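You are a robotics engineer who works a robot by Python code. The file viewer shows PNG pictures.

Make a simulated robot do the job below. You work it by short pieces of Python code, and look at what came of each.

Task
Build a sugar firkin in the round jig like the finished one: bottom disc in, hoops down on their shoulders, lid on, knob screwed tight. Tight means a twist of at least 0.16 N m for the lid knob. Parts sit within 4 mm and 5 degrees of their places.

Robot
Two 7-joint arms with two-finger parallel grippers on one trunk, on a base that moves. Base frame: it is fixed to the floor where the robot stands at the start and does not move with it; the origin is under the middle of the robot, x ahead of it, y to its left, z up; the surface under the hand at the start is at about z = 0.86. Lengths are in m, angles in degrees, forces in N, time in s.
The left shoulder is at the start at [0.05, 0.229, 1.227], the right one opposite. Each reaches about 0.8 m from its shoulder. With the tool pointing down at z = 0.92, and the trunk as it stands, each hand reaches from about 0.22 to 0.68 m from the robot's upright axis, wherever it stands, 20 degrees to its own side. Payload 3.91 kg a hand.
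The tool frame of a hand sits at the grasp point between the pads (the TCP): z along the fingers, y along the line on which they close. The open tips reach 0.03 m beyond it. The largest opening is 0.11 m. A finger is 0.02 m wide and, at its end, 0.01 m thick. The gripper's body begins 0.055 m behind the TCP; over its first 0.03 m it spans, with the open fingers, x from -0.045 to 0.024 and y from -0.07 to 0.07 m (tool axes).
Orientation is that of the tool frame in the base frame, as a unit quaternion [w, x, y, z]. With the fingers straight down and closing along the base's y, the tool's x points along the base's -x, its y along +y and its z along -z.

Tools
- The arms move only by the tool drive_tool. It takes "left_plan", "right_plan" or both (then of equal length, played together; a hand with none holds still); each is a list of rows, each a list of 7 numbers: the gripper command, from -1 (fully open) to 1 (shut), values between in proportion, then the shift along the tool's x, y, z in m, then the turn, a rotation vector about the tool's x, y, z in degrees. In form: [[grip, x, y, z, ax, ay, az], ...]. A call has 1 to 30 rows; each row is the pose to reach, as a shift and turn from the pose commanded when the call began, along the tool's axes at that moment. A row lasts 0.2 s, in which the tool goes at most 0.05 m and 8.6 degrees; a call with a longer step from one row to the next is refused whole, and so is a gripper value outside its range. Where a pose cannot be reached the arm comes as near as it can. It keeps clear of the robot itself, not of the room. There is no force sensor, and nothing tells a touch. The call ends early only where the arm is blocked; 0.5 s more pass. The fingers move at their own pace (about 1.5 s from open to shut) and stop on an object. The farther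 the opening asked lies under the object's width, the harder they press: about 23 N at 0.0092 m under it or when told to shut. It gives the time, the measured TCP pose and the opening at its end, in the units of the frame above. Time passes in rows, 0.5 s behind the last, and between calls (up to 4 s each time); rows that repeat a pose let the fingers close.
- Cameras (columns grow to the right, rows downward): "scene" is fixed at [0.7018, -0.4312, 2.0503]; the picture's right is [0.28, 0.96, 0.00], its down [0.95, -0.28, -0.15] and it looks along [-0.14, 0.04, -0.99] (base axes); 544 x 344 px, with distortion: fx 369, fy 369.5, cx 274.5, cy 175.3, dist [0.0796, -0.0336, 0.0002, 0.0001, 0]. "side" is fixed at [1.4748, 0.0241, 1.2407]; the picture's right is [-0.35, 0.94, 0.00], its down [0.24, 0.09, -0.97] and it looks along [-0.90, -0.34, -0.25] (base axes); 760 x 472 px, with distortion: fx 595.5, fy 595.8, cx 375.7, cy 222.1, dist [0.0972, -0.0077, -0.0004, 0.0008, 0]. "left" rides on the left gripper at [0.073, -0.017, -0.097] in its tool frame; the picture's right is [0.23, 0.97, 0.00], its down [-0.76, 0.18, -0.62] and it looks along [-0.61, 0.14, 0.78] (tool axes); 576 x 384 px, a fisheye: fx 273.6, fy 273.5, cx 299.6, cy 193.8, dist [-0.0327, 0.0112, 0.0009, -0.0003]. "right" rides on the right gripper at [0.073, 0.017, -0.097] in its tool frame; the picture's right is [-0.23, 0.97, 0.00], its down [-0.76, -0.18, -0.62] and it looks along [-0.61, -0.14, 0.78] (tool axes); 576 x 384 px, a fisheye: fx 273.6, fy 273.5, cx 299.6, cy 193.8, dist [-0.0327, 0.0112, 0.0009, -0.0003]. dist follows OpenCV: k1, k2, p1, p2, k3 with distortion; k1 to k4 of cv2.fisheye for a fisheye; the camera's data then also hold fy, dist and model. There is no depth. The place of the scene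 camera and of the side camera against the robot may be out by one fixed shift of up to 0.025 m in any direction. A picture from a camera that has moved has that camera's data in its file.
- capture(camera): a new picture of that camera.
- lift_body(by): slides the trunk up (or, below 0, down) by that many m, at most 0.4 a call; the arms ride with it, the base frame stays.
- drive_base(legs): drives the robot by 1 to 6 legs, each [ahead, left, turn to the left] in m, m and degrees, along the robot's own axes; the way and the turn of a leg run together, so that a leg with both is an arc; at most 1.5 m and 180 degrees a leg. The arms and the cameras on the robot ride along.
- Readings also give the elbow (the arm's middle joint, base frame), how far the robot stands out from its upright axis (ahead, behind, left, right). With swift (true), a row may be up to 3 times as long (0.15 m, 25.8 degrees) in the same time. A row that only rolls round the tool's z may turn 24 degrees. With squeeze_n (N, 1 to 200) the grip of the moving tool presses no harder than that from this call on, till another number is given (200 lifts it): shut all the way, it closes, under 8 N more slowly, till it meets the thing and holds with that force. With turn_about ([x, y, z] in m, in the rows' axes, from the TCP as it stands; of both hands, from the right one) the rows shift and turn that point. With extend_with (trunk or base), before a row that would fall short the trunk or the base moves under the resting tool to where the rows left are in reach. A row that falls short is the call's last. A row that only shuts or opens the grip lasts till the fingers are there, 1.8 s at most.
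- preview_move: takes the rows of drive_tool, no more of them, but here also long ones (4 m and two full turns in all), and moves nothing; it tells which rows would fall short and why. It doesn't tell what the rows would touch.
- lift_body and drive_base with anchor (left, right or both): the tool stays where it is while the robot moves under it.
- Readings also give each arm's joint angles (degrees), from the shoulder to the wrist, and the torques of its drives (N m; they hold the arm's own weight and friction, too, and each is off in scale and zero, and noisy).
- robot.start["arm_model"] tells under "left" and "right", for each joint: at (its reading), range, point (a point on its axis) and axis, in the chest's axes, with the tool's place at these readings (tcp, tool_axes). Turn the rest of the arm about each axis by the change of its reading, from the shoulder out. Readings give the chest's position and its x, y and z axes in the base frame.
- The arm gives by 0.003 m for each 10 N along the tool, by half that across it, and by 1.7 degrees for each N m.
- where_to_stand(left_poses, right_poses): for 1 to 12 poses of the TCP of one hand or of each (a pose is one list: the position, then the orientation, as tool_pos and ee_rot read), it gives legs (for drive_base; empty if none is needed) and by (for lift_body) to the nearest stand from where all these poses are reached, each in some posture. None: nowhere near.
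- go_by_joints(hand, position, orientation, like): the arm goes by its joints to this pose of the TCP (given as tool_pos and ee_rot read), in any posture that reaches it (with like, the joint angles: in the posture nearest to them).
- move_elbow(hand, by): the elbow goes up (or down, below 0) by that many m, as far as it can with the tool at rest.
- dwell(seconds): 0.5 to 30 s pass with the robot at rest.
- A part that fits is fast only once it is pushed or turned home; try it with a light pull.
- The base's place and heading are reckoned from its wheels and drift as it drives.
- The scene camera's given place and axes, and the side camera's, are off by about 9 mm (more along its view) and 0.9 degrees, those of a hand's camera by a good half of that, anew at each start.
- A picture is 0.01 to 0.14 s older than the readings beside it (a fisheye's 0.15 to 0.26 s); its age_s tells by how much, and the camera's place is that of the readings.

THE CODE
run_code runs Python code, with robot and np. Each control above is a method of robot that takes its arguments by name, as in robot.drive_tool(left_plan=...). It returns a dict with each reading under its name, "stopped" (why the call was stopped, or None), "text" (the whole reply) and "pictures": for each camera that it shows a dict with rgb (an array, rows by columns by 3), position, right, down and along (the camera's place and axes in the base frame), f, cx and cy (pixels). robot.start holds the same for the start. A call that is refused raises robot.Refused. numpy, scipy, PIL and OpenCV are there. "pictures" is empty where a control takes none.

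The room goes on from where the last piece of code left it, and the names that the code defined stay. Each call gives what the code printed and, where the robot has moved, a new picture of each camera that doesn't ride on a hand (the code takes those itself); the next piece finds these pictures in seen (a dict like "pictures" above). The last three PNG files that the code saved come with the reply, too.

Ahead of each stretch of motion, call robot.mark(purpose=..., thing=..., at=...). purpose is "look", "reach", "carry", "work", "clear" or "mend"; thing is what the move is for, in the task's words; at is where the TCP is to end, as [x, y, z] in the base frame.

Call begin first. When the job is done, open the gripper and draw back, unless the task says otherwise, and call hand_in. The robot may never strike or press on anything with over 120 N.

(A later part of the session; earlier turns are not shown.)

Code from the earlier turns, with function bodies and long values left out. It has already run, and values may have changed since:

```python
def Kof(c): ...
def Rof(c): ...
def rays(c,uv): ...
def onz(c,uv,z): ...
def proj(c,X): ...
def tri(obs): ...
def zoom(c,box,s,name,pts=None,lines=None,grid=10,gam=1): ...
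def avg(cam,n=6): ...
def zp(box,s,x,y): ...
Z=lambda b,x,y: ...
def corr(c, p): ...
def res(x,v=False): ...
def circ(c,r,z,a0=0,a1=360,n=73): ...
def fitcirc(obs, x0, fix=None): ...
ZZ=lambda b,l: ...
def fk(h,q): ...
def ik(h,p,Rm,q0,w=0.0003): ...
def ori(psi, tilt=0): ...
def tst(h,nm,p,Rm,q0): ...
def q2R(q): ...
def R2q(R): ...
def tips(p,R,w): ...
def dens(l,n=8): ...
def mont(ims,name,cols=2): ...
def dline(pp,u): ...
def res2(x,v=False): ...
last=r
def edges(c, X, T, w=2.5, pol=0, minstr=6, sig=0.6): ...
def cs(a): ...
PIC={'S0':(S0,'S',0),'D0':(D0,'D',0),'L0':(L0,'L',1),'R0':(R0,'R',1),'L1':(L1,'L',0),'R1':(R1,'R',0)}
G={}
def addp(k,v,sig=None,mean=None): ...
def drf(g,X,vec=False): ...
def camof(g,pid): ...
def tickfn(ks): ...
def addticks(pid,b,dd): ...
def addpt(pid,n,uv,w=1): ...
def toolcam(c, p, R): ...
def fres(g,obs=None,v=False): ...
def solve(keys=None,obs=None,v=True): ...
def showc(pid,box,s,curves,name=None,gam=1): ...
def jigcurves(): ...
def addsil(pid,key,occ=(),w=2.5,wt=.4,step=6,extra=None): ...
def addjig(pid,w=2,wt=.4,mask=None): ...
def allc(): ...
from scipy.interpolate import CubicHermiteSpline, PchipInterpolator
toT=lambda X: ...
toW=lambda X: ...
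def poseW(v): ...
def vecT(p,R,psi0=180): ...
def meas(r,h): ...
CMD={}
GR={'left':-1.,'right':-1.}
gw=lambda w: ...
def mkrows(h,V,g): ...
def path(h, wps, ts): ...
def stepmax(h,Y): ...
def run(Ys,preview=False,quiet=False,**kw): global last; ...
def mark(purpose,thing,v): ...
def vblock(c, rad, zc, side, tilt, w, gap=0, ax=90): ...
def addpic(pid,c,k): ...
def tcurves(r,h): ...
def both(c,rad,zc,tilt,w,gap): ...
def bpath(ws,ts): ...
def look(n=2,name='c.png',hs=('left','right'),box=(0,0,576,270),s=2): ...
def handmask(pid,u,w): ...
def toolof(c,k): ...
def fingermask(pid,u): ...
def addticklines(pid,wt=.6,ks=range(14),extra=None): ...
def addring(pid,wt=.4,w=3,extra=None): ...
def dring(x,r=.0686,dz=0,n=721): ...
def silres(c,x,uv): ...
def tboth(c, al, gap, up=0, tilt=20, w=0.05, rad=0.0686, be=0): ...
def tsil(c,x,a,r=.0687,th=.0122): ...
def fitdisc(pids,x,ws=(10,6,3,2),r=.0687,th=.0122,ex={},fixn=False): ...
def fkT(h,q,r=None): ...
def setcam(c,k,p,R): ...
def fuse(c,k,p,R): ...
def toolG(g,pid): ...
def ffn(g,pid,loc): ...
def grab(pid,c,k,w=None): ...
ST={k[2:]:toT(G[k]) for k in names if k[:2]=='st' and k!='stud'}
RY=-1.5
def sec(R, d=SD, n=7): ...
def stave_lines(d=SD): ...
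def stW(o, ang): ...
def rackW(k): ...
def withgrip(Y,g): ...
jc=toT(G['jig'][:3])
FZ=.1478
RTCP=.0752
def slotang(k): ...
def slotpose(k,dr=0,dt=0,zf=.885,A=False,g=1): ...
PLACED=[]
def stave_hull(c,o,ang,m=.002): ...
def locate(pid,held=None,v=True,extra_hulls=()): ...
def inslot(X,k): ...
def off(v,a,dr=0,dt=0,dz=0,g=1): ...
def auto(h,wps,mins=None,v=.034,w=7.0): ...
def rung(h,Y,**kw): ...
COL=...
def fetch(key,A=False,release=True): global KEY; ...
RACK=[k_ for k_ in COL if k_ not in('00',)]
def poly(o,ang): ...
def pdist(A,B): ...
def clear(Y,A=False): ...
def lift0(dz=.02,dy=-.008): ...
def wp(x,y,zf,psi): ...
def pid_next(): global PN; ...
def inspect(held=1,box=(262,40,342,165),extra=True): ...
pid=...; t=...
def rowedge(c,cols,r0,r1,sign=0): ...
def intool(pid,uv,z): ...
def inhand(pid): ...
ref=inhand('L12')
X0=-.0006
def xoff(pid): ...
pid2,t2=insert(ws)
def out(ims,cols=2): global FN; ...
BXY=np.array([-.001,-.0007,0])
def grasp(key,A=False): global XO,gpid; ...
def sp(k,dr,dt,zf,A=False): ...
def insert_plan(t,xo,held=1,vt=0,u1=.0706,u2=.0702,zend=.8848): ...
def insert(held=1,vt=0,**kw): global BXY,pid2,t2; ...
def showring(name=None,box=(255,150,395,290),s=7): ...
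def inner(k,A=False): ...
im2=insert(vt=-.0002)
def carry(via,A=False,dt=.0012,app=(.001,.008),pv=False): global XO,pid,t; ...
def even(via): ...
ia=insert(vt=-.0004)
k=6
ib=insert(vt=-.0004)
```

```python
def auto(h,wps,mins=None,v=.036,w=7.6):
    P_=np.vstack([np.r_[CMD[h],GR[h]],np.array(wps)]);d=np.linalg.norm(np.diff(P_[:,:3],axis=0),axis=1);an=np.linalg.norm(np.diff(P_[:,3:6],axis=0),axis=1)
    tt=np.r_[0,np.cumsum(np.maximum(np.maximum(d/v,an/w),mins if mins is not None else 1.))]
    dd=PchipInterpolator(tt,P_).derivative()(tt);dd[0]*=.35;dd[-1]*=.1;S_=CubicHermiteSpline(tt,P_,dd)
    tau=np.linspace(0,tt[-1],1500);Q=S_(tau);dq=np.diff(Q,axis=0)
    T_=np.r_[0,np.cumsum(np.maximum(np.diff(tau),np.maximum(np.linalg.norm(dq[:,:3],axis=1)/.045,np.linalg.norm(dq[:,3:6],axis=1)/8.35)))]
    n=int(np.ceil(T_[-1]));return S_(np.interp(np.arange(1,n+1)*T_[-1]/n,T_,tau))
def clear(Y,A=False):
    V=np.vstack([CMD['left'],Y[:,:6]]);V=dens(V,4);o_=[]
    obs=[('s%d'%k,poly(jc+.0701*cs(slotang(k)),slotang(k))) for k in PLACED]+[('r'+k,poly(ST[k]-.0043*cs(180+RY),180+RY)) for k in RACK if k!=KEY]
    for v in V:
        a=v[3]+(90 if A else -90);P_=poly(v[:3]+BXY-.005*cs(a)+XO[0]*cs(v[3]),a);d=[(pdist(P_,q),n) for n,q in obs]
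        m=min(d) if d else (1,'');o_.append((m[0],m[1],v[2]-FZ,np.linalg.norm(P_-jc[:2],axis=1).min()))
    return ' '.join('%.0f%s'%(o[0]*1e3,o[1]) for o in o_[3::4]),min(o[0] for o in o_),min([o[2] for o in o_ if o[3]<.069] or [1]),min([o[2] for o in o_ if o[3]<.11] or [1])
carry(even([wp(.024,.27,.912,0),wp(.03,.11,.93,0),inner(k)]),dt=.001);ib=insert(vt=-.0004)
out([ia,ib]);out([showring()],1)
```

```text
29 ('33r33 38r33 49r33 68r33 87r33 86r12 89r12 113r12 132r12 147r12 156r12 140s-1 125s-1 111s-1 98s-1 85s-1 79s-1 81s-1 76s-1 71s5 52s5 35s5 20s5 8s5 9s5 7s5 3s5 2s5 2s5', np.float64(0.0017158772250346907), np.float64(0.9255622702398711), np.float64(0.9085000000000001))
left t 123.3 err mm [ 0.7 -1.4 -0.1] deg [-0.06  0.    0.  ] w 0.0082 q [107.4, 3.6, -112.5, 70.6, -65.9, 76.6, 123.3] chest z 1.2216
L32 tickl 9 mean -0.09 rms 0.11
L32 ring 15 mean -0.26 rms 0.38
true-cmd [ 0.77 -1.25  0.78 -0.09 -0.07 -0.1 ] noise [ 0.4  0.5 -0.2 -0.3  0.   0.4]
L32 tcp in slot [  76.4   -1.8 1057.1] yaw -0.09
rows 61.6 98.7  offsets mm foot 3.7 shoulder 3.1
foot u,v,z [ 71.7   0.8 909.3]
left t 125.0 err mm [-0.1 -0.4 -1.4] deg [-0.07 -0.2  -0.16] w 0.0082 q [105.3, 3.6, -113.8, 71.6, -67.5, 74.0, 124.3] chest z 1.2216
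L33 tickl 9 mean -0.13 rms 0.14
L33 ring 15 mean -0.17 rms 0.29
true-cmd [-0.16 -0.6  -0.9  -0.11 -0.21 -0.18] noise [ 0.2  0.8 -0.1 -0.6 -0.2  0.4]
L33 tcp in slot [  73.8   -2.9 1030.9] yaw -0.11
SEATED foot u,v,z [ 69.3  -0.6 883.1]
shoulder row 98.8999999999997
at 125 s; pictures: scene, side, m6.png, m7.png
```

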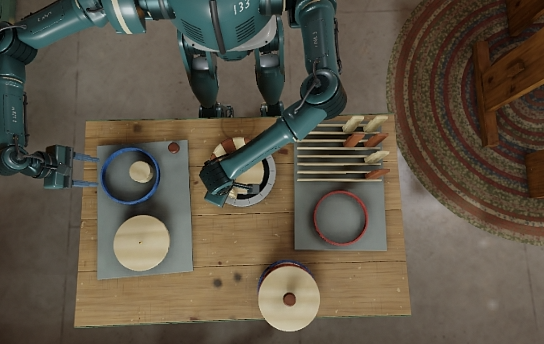

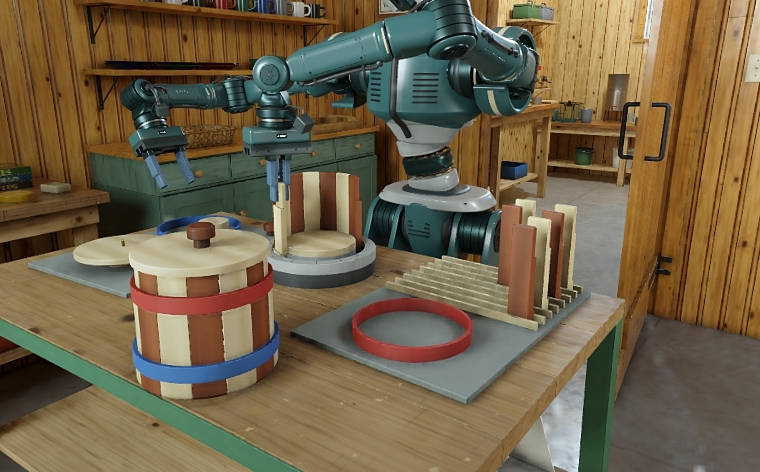

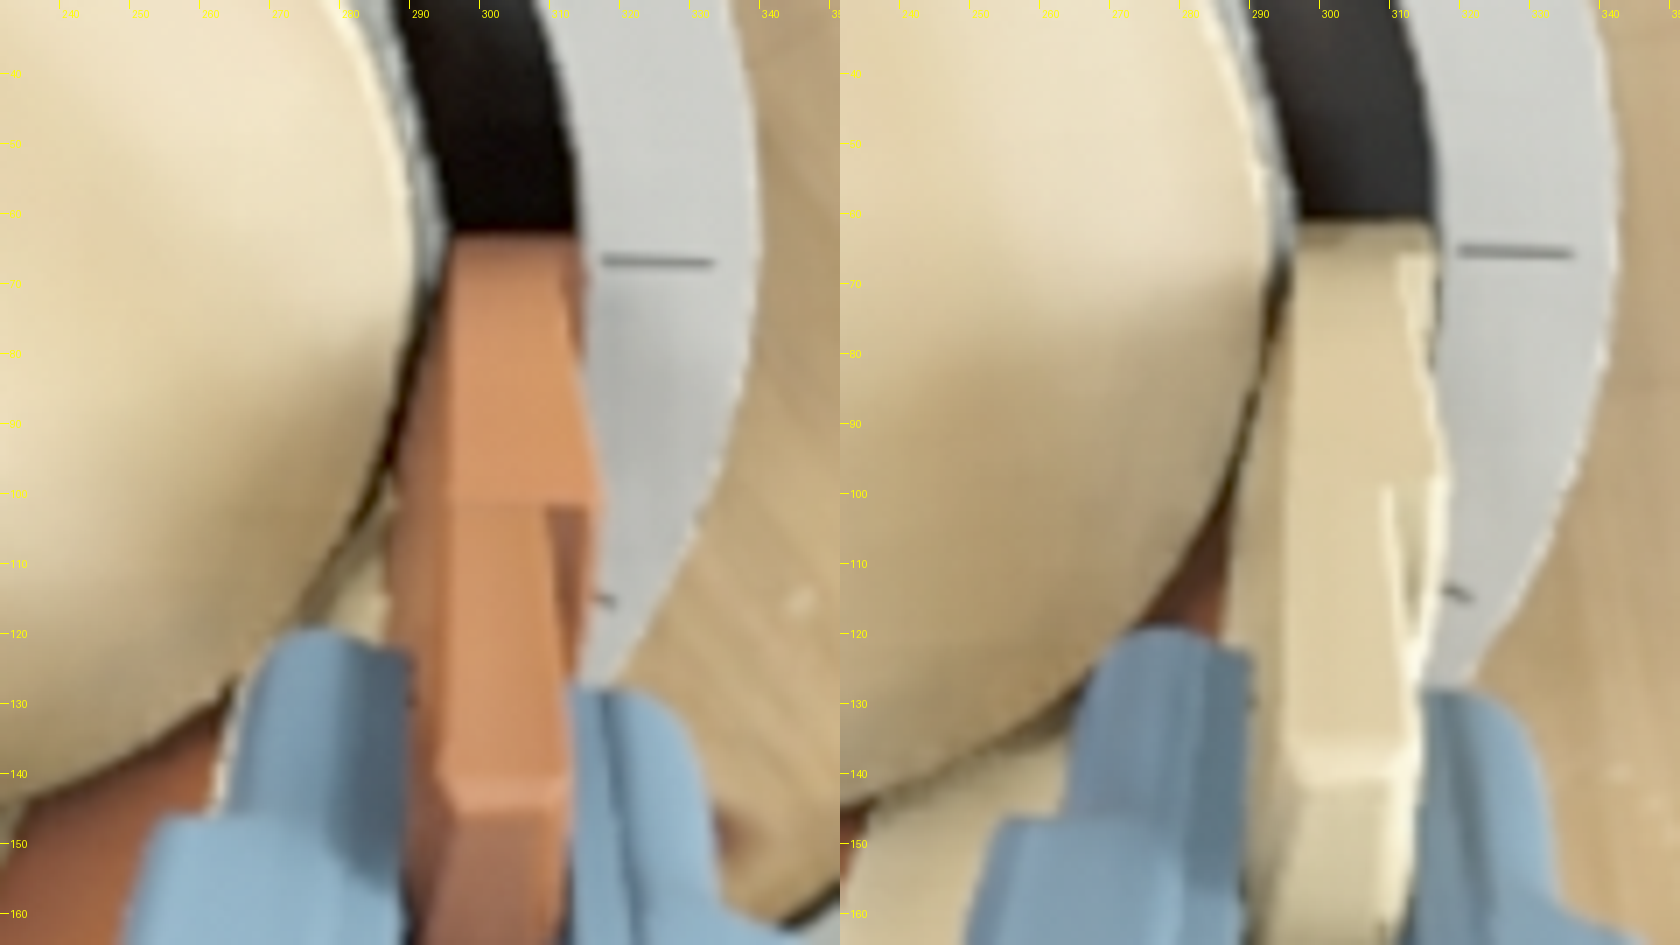

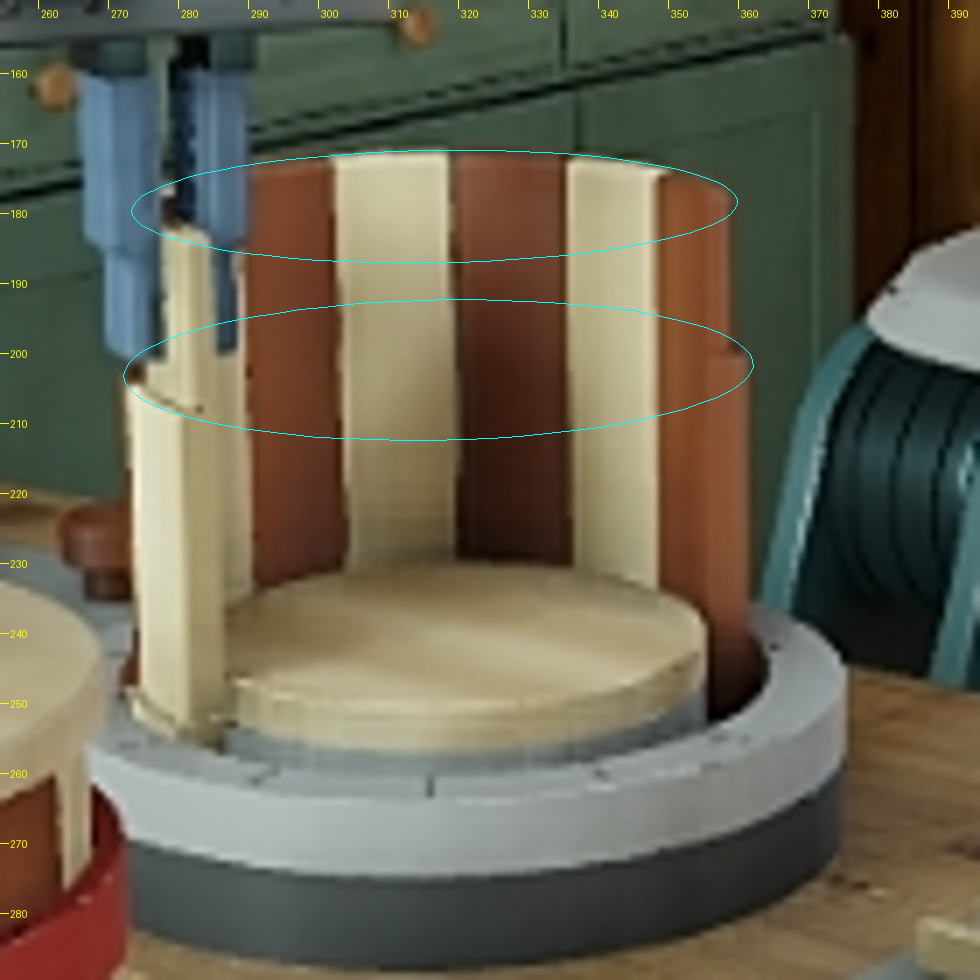

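```python
for k_ in RACK: ST[k_]=ST[k_]-[0,.0014,0]
def slotpose(k,dr=0,dt=0,zf=.885,A=False,g=1):
    a=slotang(k);p=jc+(RTCP+dr)*cs(a)+dt*cs(a+90)
    psi=a+90 if not A else a-90
    if psi>490: psi-=360
    return np.r_[p[:2],zf+FZ,psi,0,0,g]
grasp('12');k=7
carry(even([wp(-.07,.28,.912,0),wp(.03,.14,.93,0),sp(k,.004,.025,.929)]),dt=.001,app=(.003,.008));ia=insert(vt=-.0003)
out([ia,showring()])
for zf in(.885,.93):
    v=slotpose(8,0,0,zf);print(robot.preview_move(left_plan=mkrows('left',[v[:6]],[1]))['text'])
print(last['text'])
```

```text
left t 131.7 err mm [-0.3 -0.4 -2.5] deg [-0.    0.46  0.23] w 0.0083 q [104.3, 80.6, -109.6, 117.7, -90.3, 83.8, -56.5] chest z 1.2243
rows 66.6 105.9  offsets mm foot -0.8 shoulder -0.8
32 ('30r13 35r02 36r02 37r02 38r02 41r02 61r02 79r02 95r02 109r02 122r02 131r02 141s-1 131s-1 119s-1 115s-1 110s-1 105s-1 100s-1 104s-1 88s6 78s6 68s6 57s6 46s6 36s6 25s6 14s6 7s6 3s6 2s6 2s6', np.float64(0.0017158772250348198), 1, np.float64(0.9085000000000001))
left t 135.3 err mm [-1.8 -3.1 -0.7] deg [ 0.21 -0.12  0.11] w 0.0082 q [110.7, 41.7, -109.0, 102.5, -76.1, 82.1, 68.1] chest z 1.2237
left t 139.0 err mm [-0.4 -0.4  0.3] deg [ 0.23 -0.09  0.07] w 0.0082 q [106.4, 9.3, -111.6, 73.4, -68.5, 77.3, 147.4] chest z 1.2242
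L35 tickl 8 mean -0.36 rms 0.43
L35 ring 10 mean 0.16 rms 0.23
true-cmd [ 0.25 -0.98 -0.28  0.22 -0.09 -0.01] noise [ 0.6  0.3  0.9 -1.   0.2  1.8]
L35 tcp in slot [  76.     2.2 1056. ] yaw 0.22
rows 66.6 105.9  offsets mm foot -0.8 shoulder -0.8
foot u,v,z [ 71.    0.6 908.2]
left t 140.5 err mm [-0.5 -1.4 -0.6] deg [ 0.23  0.02 -0.16] w 0.0082 q [104.3, 8.9, -112.8, 73.8, -70.1, 74.9, 148.0] chest z 1.2242
L36 tickl 8 mean -0.11 rms 0.12
L36 ring 10 mean 0.00 rms 0.10
true-cmd [-0.22 -1.6  -0.57  0.13 -0.03 -0.14] noise [ 0.3  0.5  0.3 -0.8  0.2  0.4]
L36 tcp in slot [  74.7    0.8 1032.3] yaw 0.13
SEATED foot u,v,z [ 70.1  -0.7 884.5]
shoulder row 105.99999999999929
every row is in reach
every row is in reach
time_s: 140.5
left_tool_pos: [0.551, -0.4908, 1.0323]
left_ee_rot: [0.001, 0.792, 0.611, 0.001]
left_width: 0.0082
left_joint angles: [104.3, 8.9, -112.8, 73.8, -70.1, 74.9, 148.0]
left_joint torques: [14.92, 0.72, 5.46, -1.88, 0.01, -0.02, -0.07]
left_elbow: [0.4439, -0.2171, 1.2936]
right_tool_pos: [0.3707, -0.8893, 0.9991]
right_ee_rot: [-0.16, 0.766, 0.588, 0.206]
right_width: 0.06
right_joint angles: [41.1, 72.7, -39.0, 85.5, -73.4, 88.0, -81.9]
right_joint torques: [9.61, 9.74, 8.16, 1.86, 0.7, -0.03, -0.03]
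right_elbow: [0.0516, -0.9285, 1.1568]
left joints allow a turn about the tool's z of: [320.0, -40.0]
trunk travel left (down, up): [-0.442, 0.061]
robot x, y, heading: [0.0423, -0.39, -13.1]
stands out: [0.573, 0.295, 0.329, 0.581]
chest position: [0.0453, -0.3879, 1.2242]
chest axes: [[0.9729, -0.231, -0.0001], [0.231, 0.9729, 0.0], [0.0001, 0.0, 1.0]]
at 141 s; pictures: scene, side, m8.png
```

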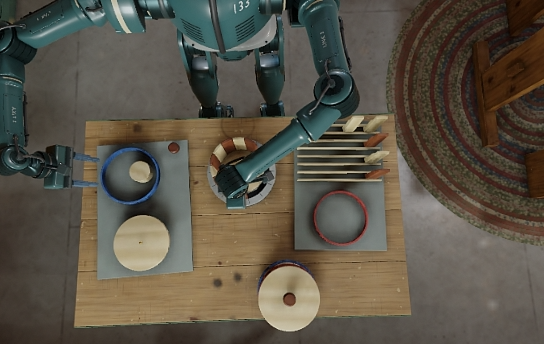

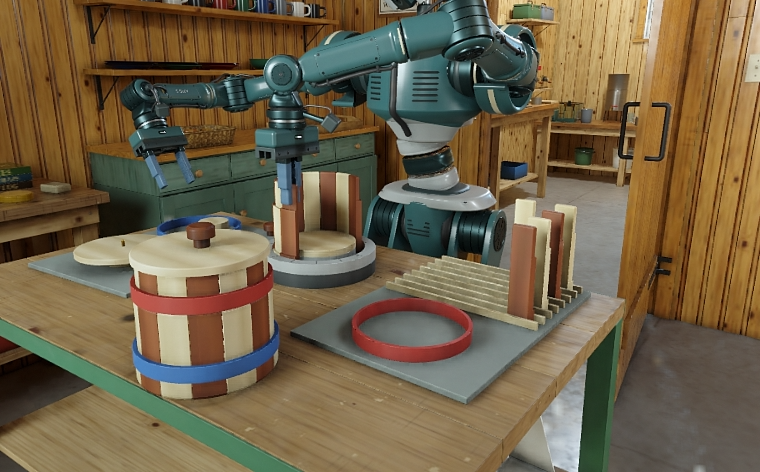

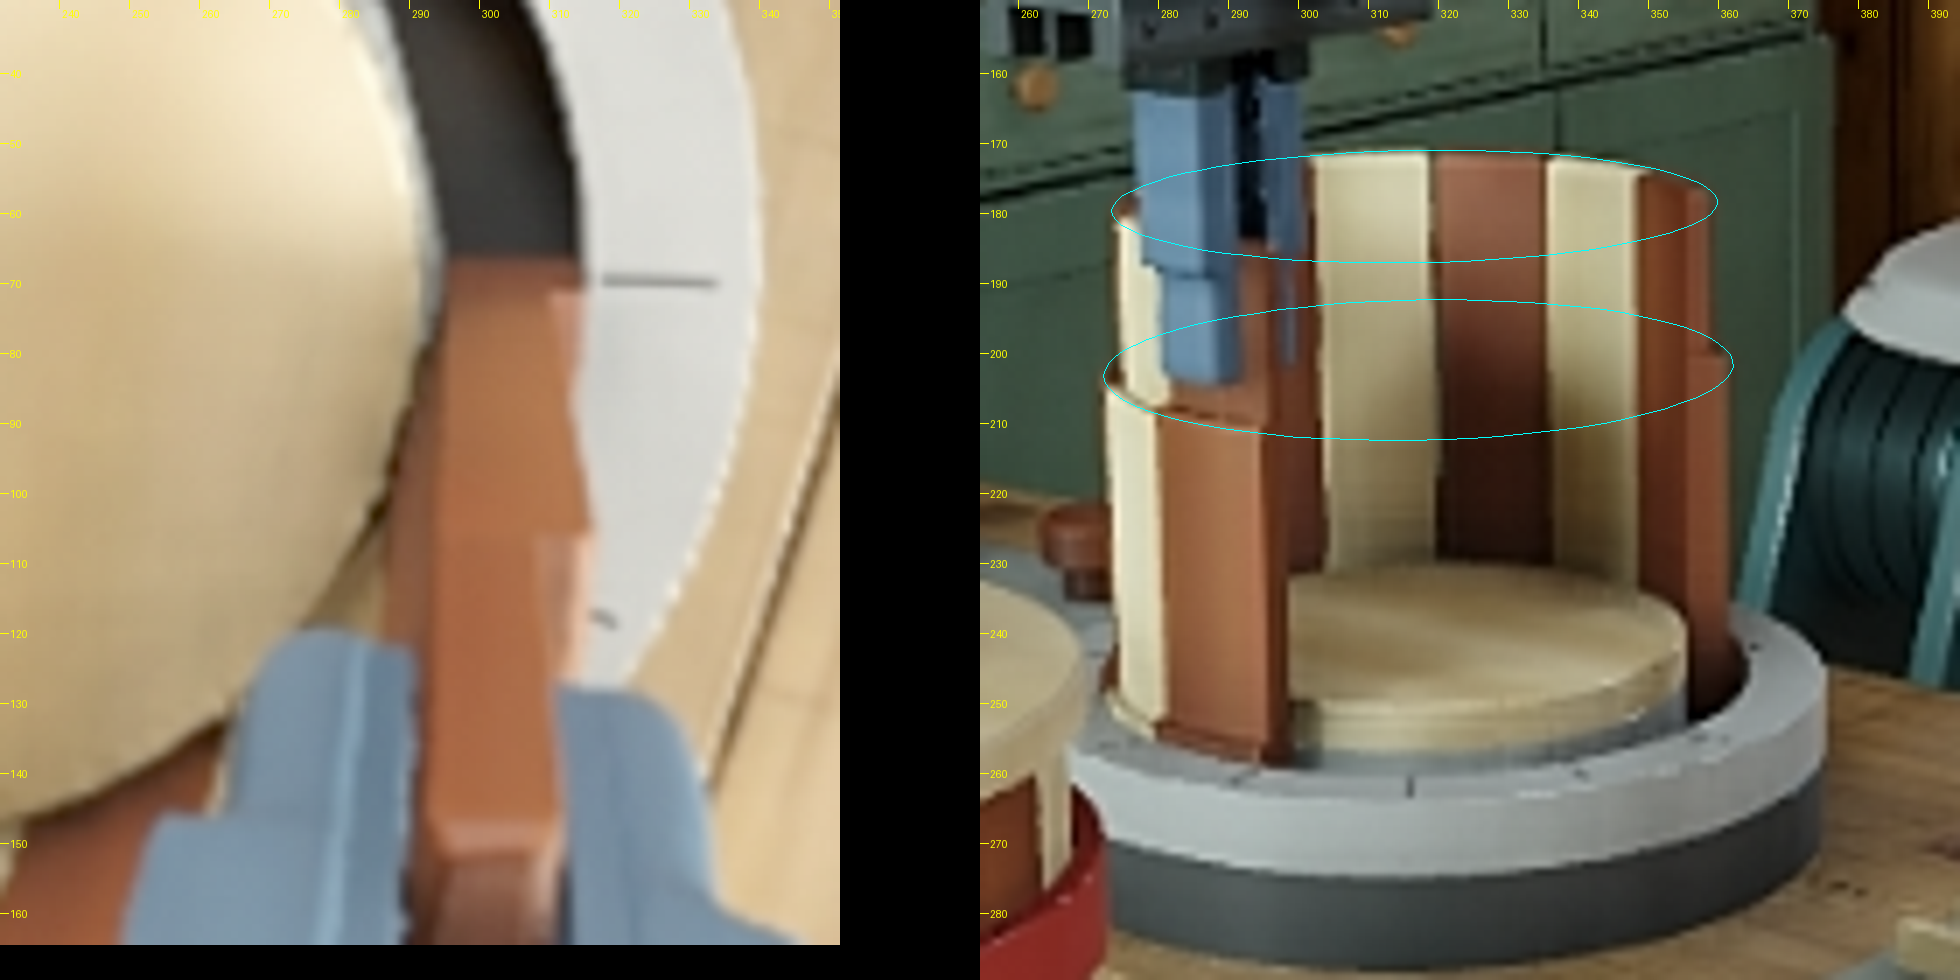

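```python
def slotpose(k,dr=0,dt=0,zf=.885,A=False,g=1):
    a=slotang(k);p=jc+(RTCP+dr)*cs(a)+dt*cs(a+90)
    psi=a+90 if not A else a-90
    if psi>470: psi-=360
    return np.r_[p[:2],zf+FZ,psi,0,0,g]
ST['23']=ST['23']+[0,.0005,0]
grasp('23',True)
c=PIC[gpid][0];out([zoom(c,(262,40,342,165),10,None,gam=.7),zoom(PIC['L34'][0],(262,40,342,165),10,None,gam=.7)])
```

```text
left t 145.2 err mm [-1.4 -0.  -2.3] deg [-0.09 -0.25  0.05] w 0.0083 q [115.4, 74.8, -124.1, 98.5, -84.7, 79.6, 108.1] chest z 1.2232
at 145 s; pictures: scene, side, m9.png
```

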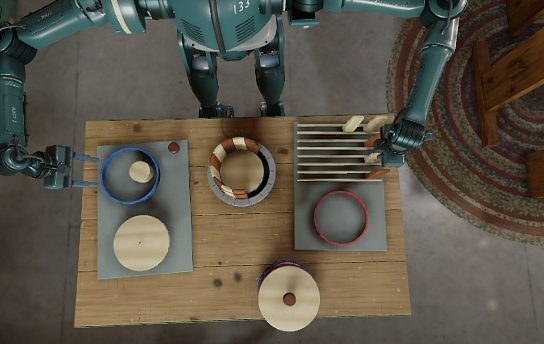

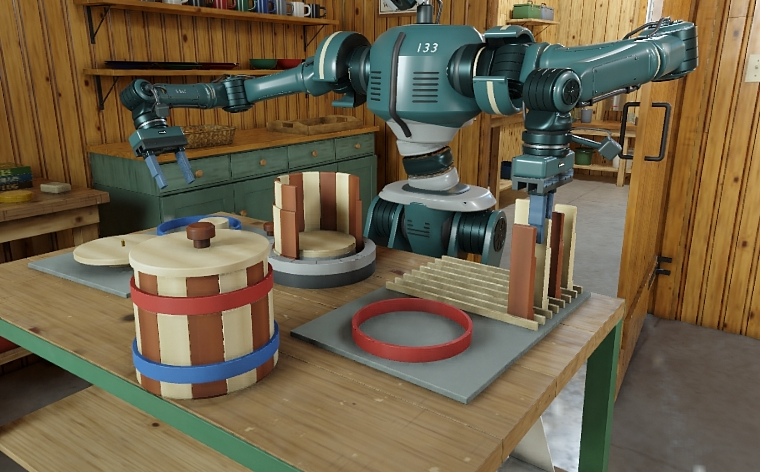

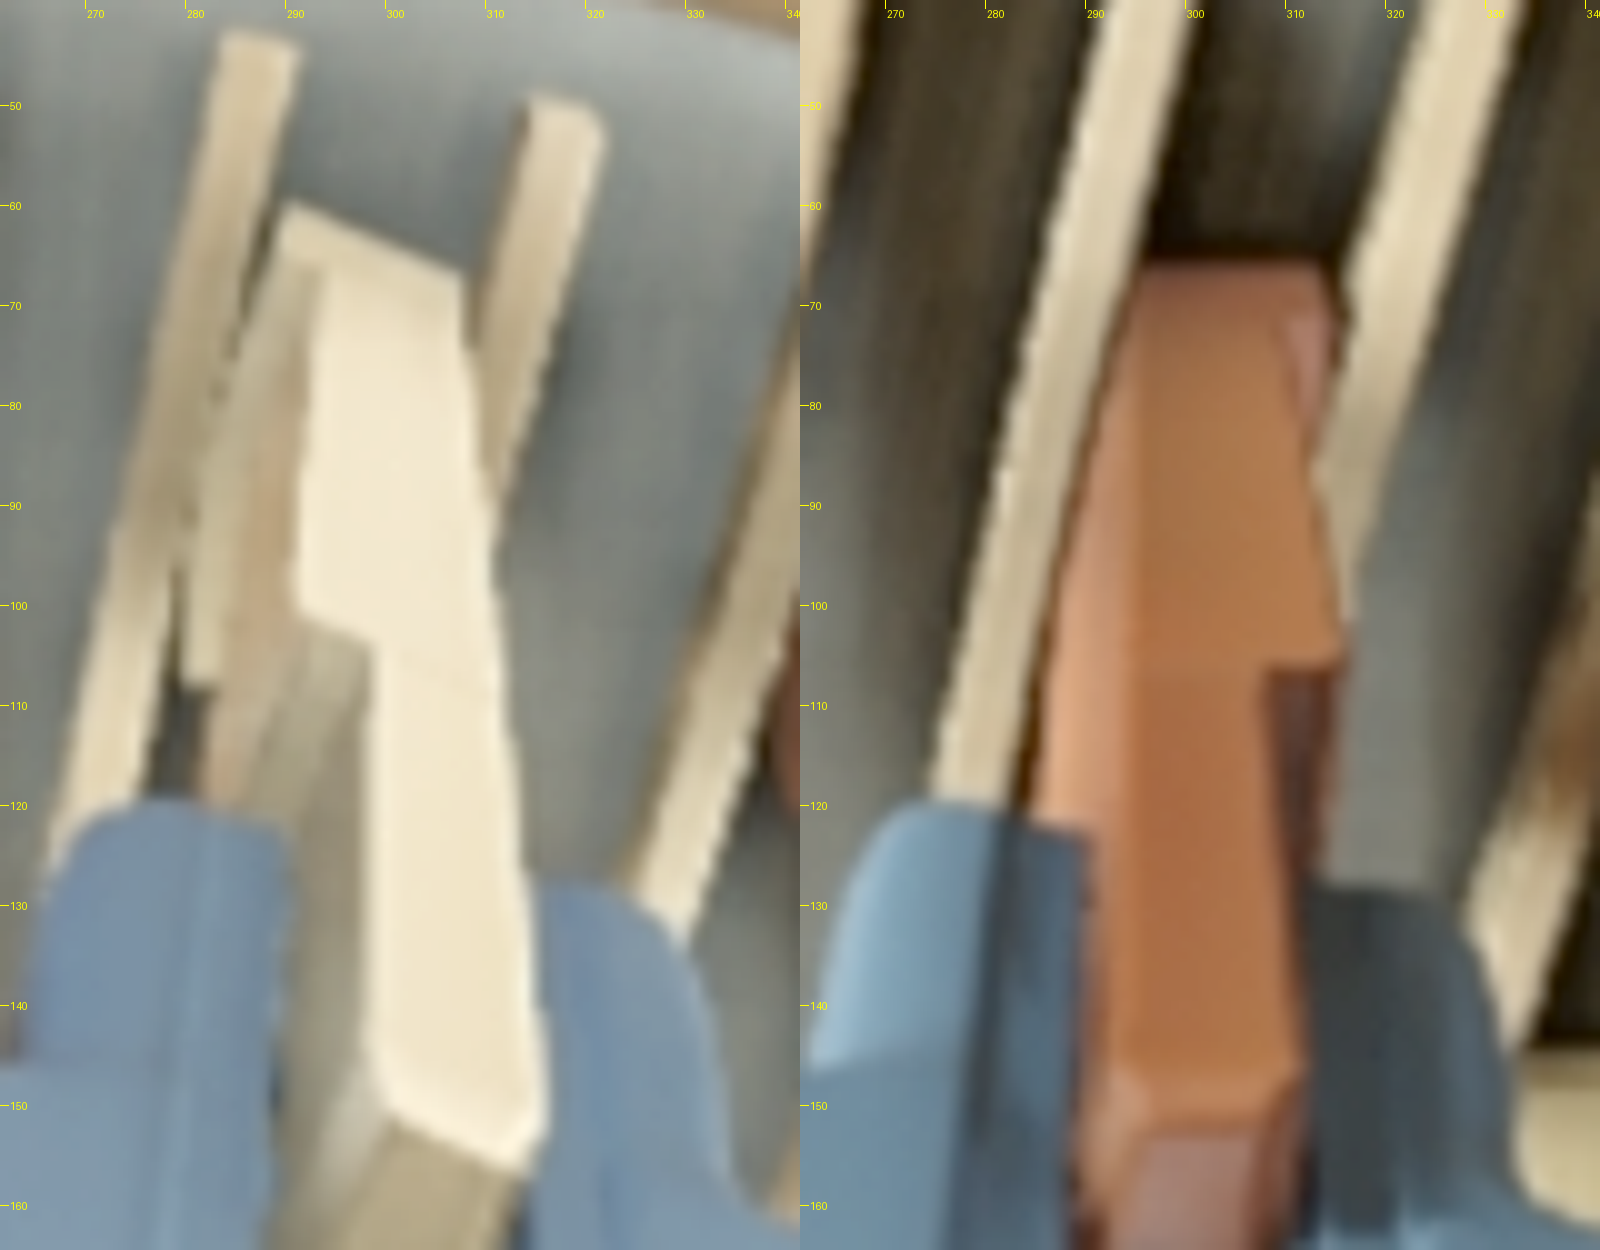

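```python
tn=np.tan(np.pi/14)
def face(pid,uv,z,held):
    X=intool(pid,uv,z);u=X[1]*held+.005;return X[0]-(.0701+u)*tn,X
eF=face('L12',(303,ref[0]),FZ,1);eS=face('L12',(311,ref[1]),FZ-.106,1);print(eF,eS)
c=PIC[gpid][0]
fA=[face(gpid,(cc,rowedge(c,[cc],58,70,1)),FZ,-1) for cc in(295,299,303)];sA=[face(gpid,(cc,rowedge(c,[cc],97,108)),FZ-.106,-1) for cc in(294,296)]
print(fA,sA)
XO=(np.mean([f[0] for f in fA])-eF[0]+X0,np.mean([f[0] for f in sA])-eS[0]+X0);print(XO)
print('corners',intool(gpid,(289.8,60.3),FZ),intool(gpid,(307,67.3),FZ),intool('L34',(294.6,66.6),FZ),intool('L34',(312.6,66.6),FZ))
```

```text
(np.float64(-0.0019893865196194335), array([0.0155, 0.0014, 0.1478])) (np.float64(-0.0007532031874793454), array([0.0173, 0.0039, 0.0418]))
[(np.float64(-0.0011389125886625308), array([ 0.0174, -0.0061,  0.1478])), (np.float64(-0.0010725822032038104), array([ 0.0166, -0.0024,  0.1478])), (np.float64(-0.0010726080458046718), array([0.0158, 0.0014, 0.1478]))] [(np.float64(-0.0015703823419907295), array([ 0.0167, -0.005 ,  0.0418])), (np.float64(-0.0015328195933161717), array([ 0.0165, -0.0039,  0.0418]))]
(np.float64(0.00029468557372909585), np.float64(-0.001398397780174105))
corners [ 0.0179 -0.0109  0.1478] [0.0148 0.0052 0.1478] [ 0.013  -0.0055  0.1478] [0.0166 0.0098 0.1478]
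at 145 s; pictures: none, as the robot has not moved
```

```python
k=8;XO=(.0003,.0003)
im=carry(even([wp(-.026,.35,.91,0),wp(.025,.16,.93,0),sp(k,.006,.025,.929,True)]),A=True,dt=.0012,app=(.003,.008))
p,R=poseW(t);print(np.round(inslot(p+R@[XO[0],.005,FZ],k)*1e3,1))
def heldW(t,xo,held):
    p,R=poseW(t);M=R@np.array([[0,held,0],[held,0,0],[0,0,-1.]]);return [l@M.T+p+R@[xo,-.005*held,FZ] for l in stave_lines()]
out([showc(pid,(232,20,352,165),7,jigcurves()+[circ(G['jig'],.089,G['jig'][2])],gam=.7),showring()])
```

```text
28 ('35r33 35r33 33r33 33r33 36r33 50r33 58r33 63r33 82r33 102r33 121r02 130r02 138r02 145r02 142s-1 134s-1 126s-1 107s7 90s7 73s7 55s7 39s7 25s7 14s7 7s7 3s7 2s7 2s7', np.float64(0.0019108407095821123), 1, np.float64(0.9085000000000001))
left t 151.1 err mm [-0.9 -1.7 -0.5] deg [0.42 0.34 0.13] w 0.0082 q [102.7, 16.9, -104.6, 80.0, -76.1, 81.4, -4.9] chest z 1.2229
L38 tickl 12 mean 0.04 rms 0.11
L38 ring 17 mean -0.18 rms 0.35
true-cmd [-1.41 -0.91  0.77  0.38  0.25  0.11] noise [-0.   1.2 -0.1 -1.5  0.1  0.1]
L38 tcp in slot [  74.7    2.3 1057.1] yaw 0.38
[ 70.    1.4 909.3]
at 151 s; pictures: scene, side, m10.png
```

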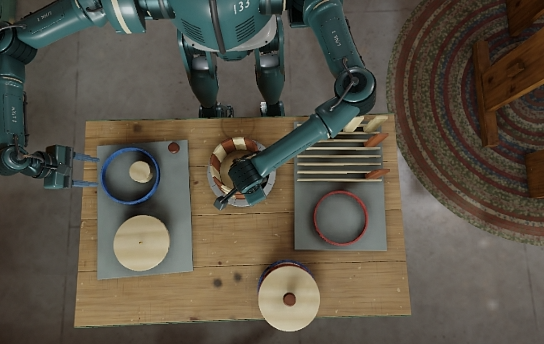

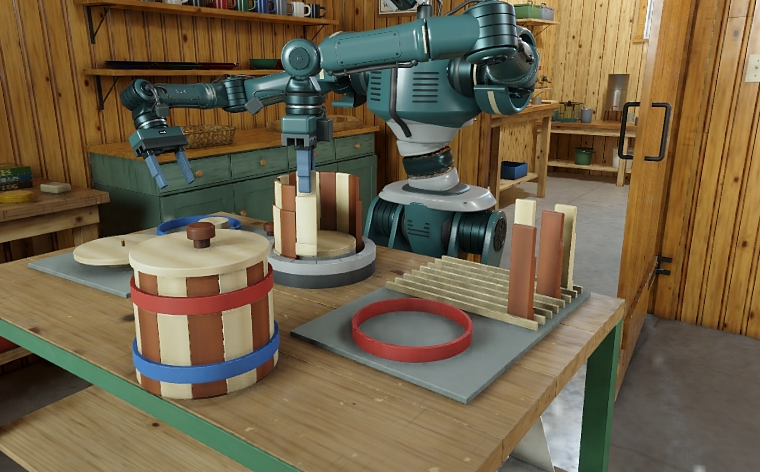

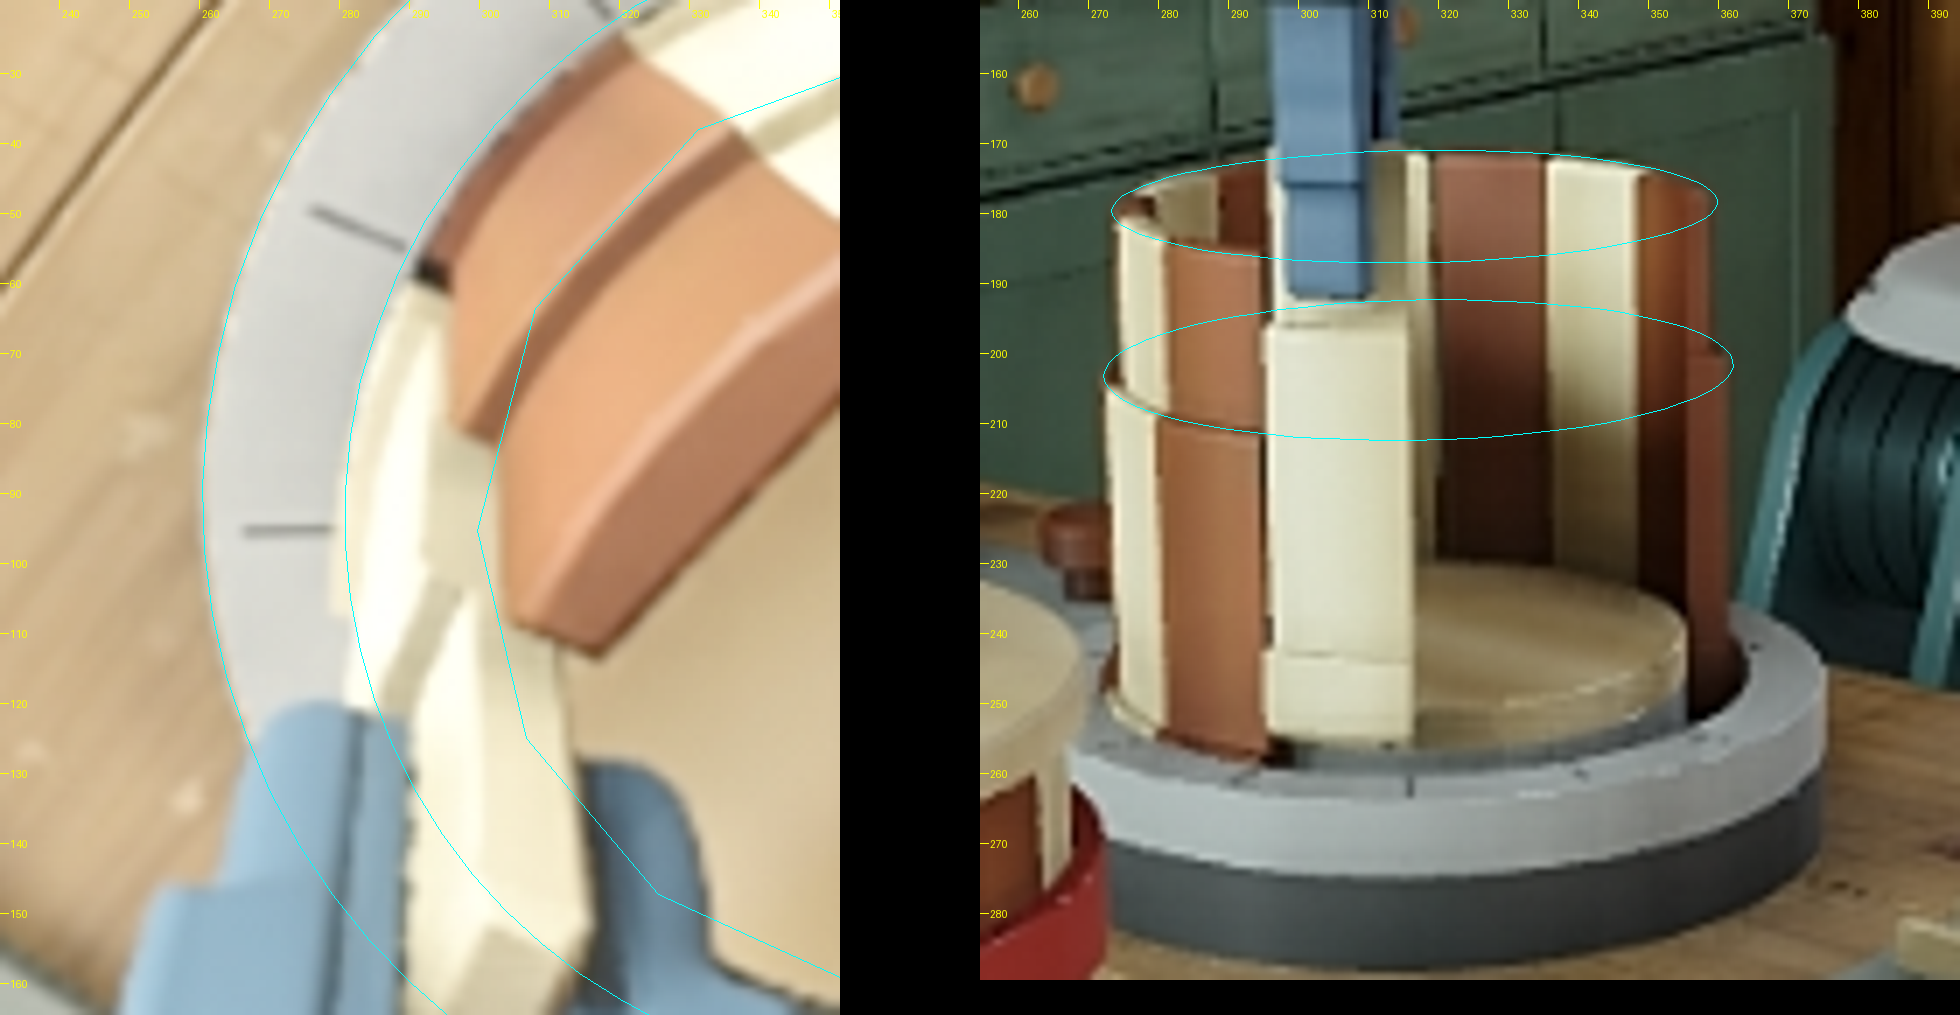

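```python
ia=insert(-1,vt=-.0004,zend=.8843);ra=showring()
grasp('33');k=9
Y=carry(even([wp(.024,.35,.912,0),wp(.03,.17,.928,0),sp(k,.012,.022,.927)]),dt=.001,app=(.005,.008),pv=True)
out([ia,ra])
```

```text
foot u,v,z [ 70.    1.4 909.3]
left t 152.6 err mm [-0.6 -1.7 -0.7] deg [0.34 0.25 0.06] w 0.0082 q [100.3, 16.3, -105.7, 79.6, -77.8, 79.2, -4.7] chest z 1.2229
L39 tickl 14 mean -0.03 rms 0.06
L39 ring 13 mean -0.04 rms 0.31
true-cmd [-1.35 -1.41 -0.12  0.35  0.24 -0.  ] noise [ 0.5  0.3 -0.  -0.6  0.5  0.6]
L39 tcp in slot [  74.8    0.1 1031.2] yaw 0.35
SEATED foot u,v,z [ 69.8  -0.8 883.4]
left t 157.1 err mm [-0.8 -0.6 -1.1] deg [-0.09  0.07  0.09] w 0.0083 q [101.4, 66.5, -109.1, 86.1, -84.7, 81.8, -74.7] chest z 1.224
rows 66.2 105.8  offsets mm foot -0.5 shoulder -0.8
25 ('87r13 87r13 87r13 91r13 97r13 107r13 118r13 131r13 139r02 144r02 151r02 157r02 149s8 126s8 102s8 80s8 64s8 49s8 34s8 23s8 13s8 7s8 3s8 2s8 2s8', np.float64(0.0017158772250346847), 1, np.float64(0.9085000000000001))
at 157 s; pictures: scene, side, m11.png
```

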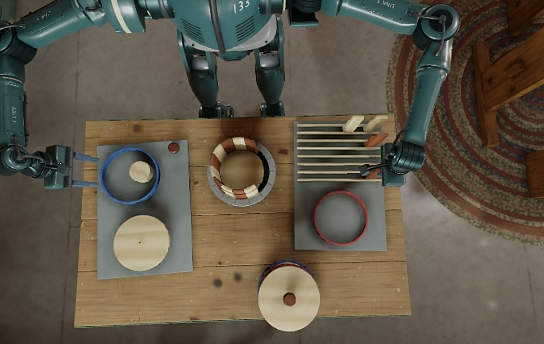

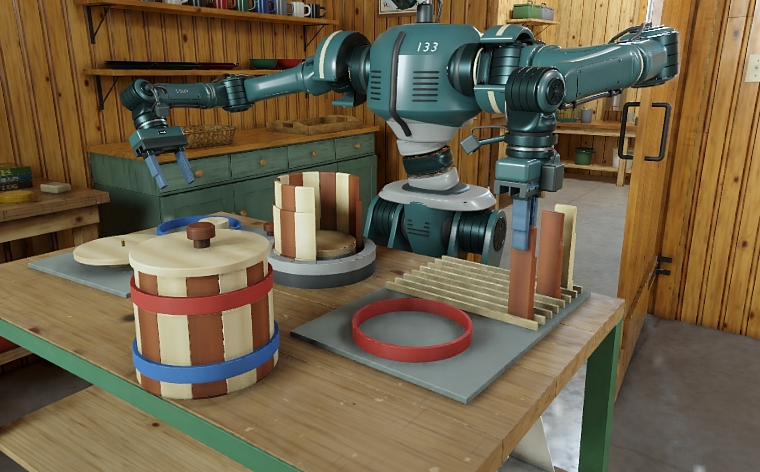

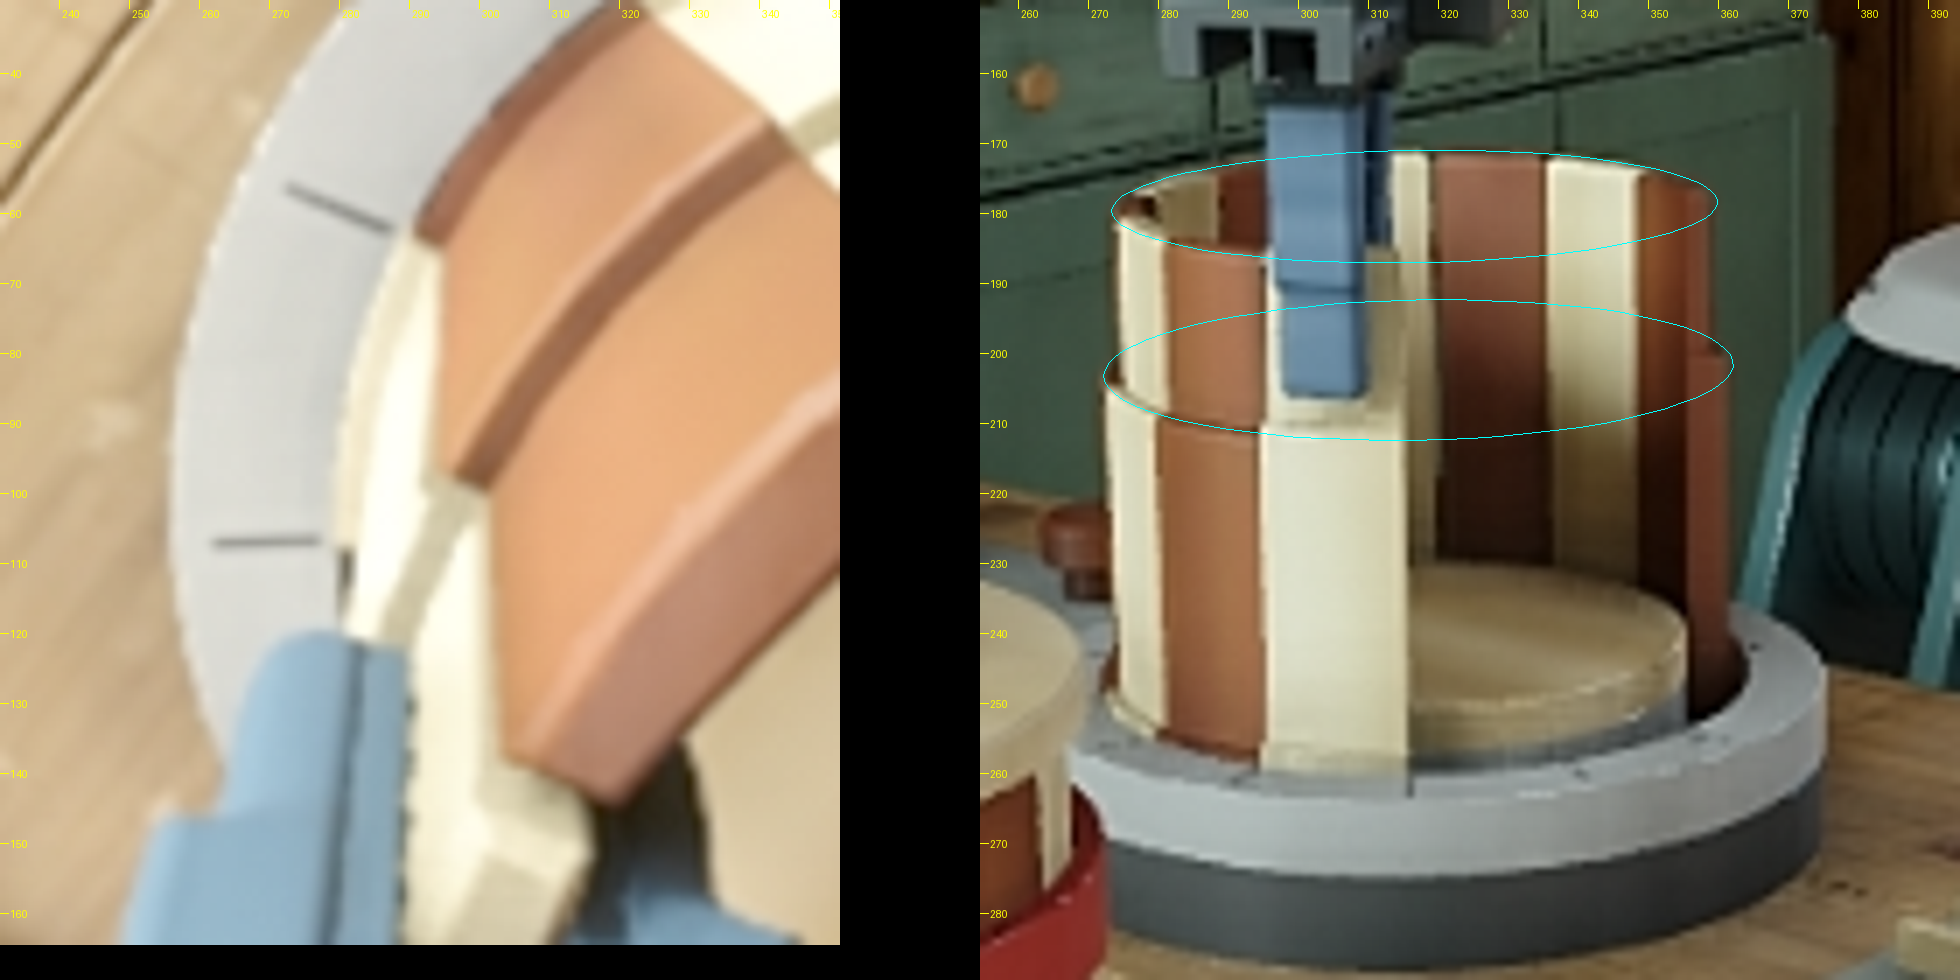

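```python
carry(even([wp(.024,.35,.912,0),wp(.03,.17,.928,0),sp(k,.012,.022,.927)]),dt=.001,app=(.005,.008));ia=insert(vt=-.0006)
c=camof(G,pid2);j=G['jig']
out([showc(pid2,(120,0,360,190),5,jigcurves()+[circ(j,.0686,.9175)]+stW(jc*[1,1,0]+.0701*cs(slotang(-1))+[0,0,.885],slotang(-1)))],1);out([showring()],1)
```

```text
25 ('87r13 87r13 87r13 91r13 97r13 107r13 118r13 131r13 139r02 144r02 151r02 157r02 149s8 126s8 102s8 80s8 64s8 49s8 34s8 23s8 13s8 7s8 3s8 2s8 2s8', np.float64(0.0017158772250346847), 1, np.float64(0.9085000000000001))
left t 162.4 err mm [-0.1 -0.9 -1.5] deg [ 0.53 -0.26 -0.26] w 0.0082 q [100.0, 23.9, -99.5, 88.5, -81.0, 84.6, -156.2] chest z 1.2228
L41 tickl 5 mean -0.20 rms 0.27
L41 ring 10 mean -0.07 rms 0.17
true-cmd [ 1.6  -0.14 -0.66  0.5  -0.38 -0.3 ] noise [ 0.4  1.2  0.3 -1.3  0.4  0.4]
L41 tcp in slot [  78.2    1.1 1055.6] yaw 0.5
rows 66.1 106.2  offsets mm foot -0.4 shoulder -1.0
foot u,v,z [ 73.9  -1.1 907.8]
left t 163.9 err mm [-1.6  0.6 -1. ] deg [-0.08 -0.31  0.1 ] w 0.0082 q [97.7, 24.0, -100.5, 89.3, -82.9, 82.5, -155.9] chest z 1.2228
L42 tickl 6 mean -0.16 rms 0.16
L42 ring 10 mean 0.03 rms 0.21
true-cmd [ 0.85  0.16  0.14 -0.05 -0.33  0.03] noise [ 0.1  1.5  0.5 -1.4  0.1  0.2]
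L42 tcp in slot [  74.2    2.3 1033.4] yaw -0.05
SEATED foot u,v,z [ 69.1   0.3 885.6]
shoulder row 106.09999999999928
at 164 s; pictures: scene, side, m12.png, m13.png
```

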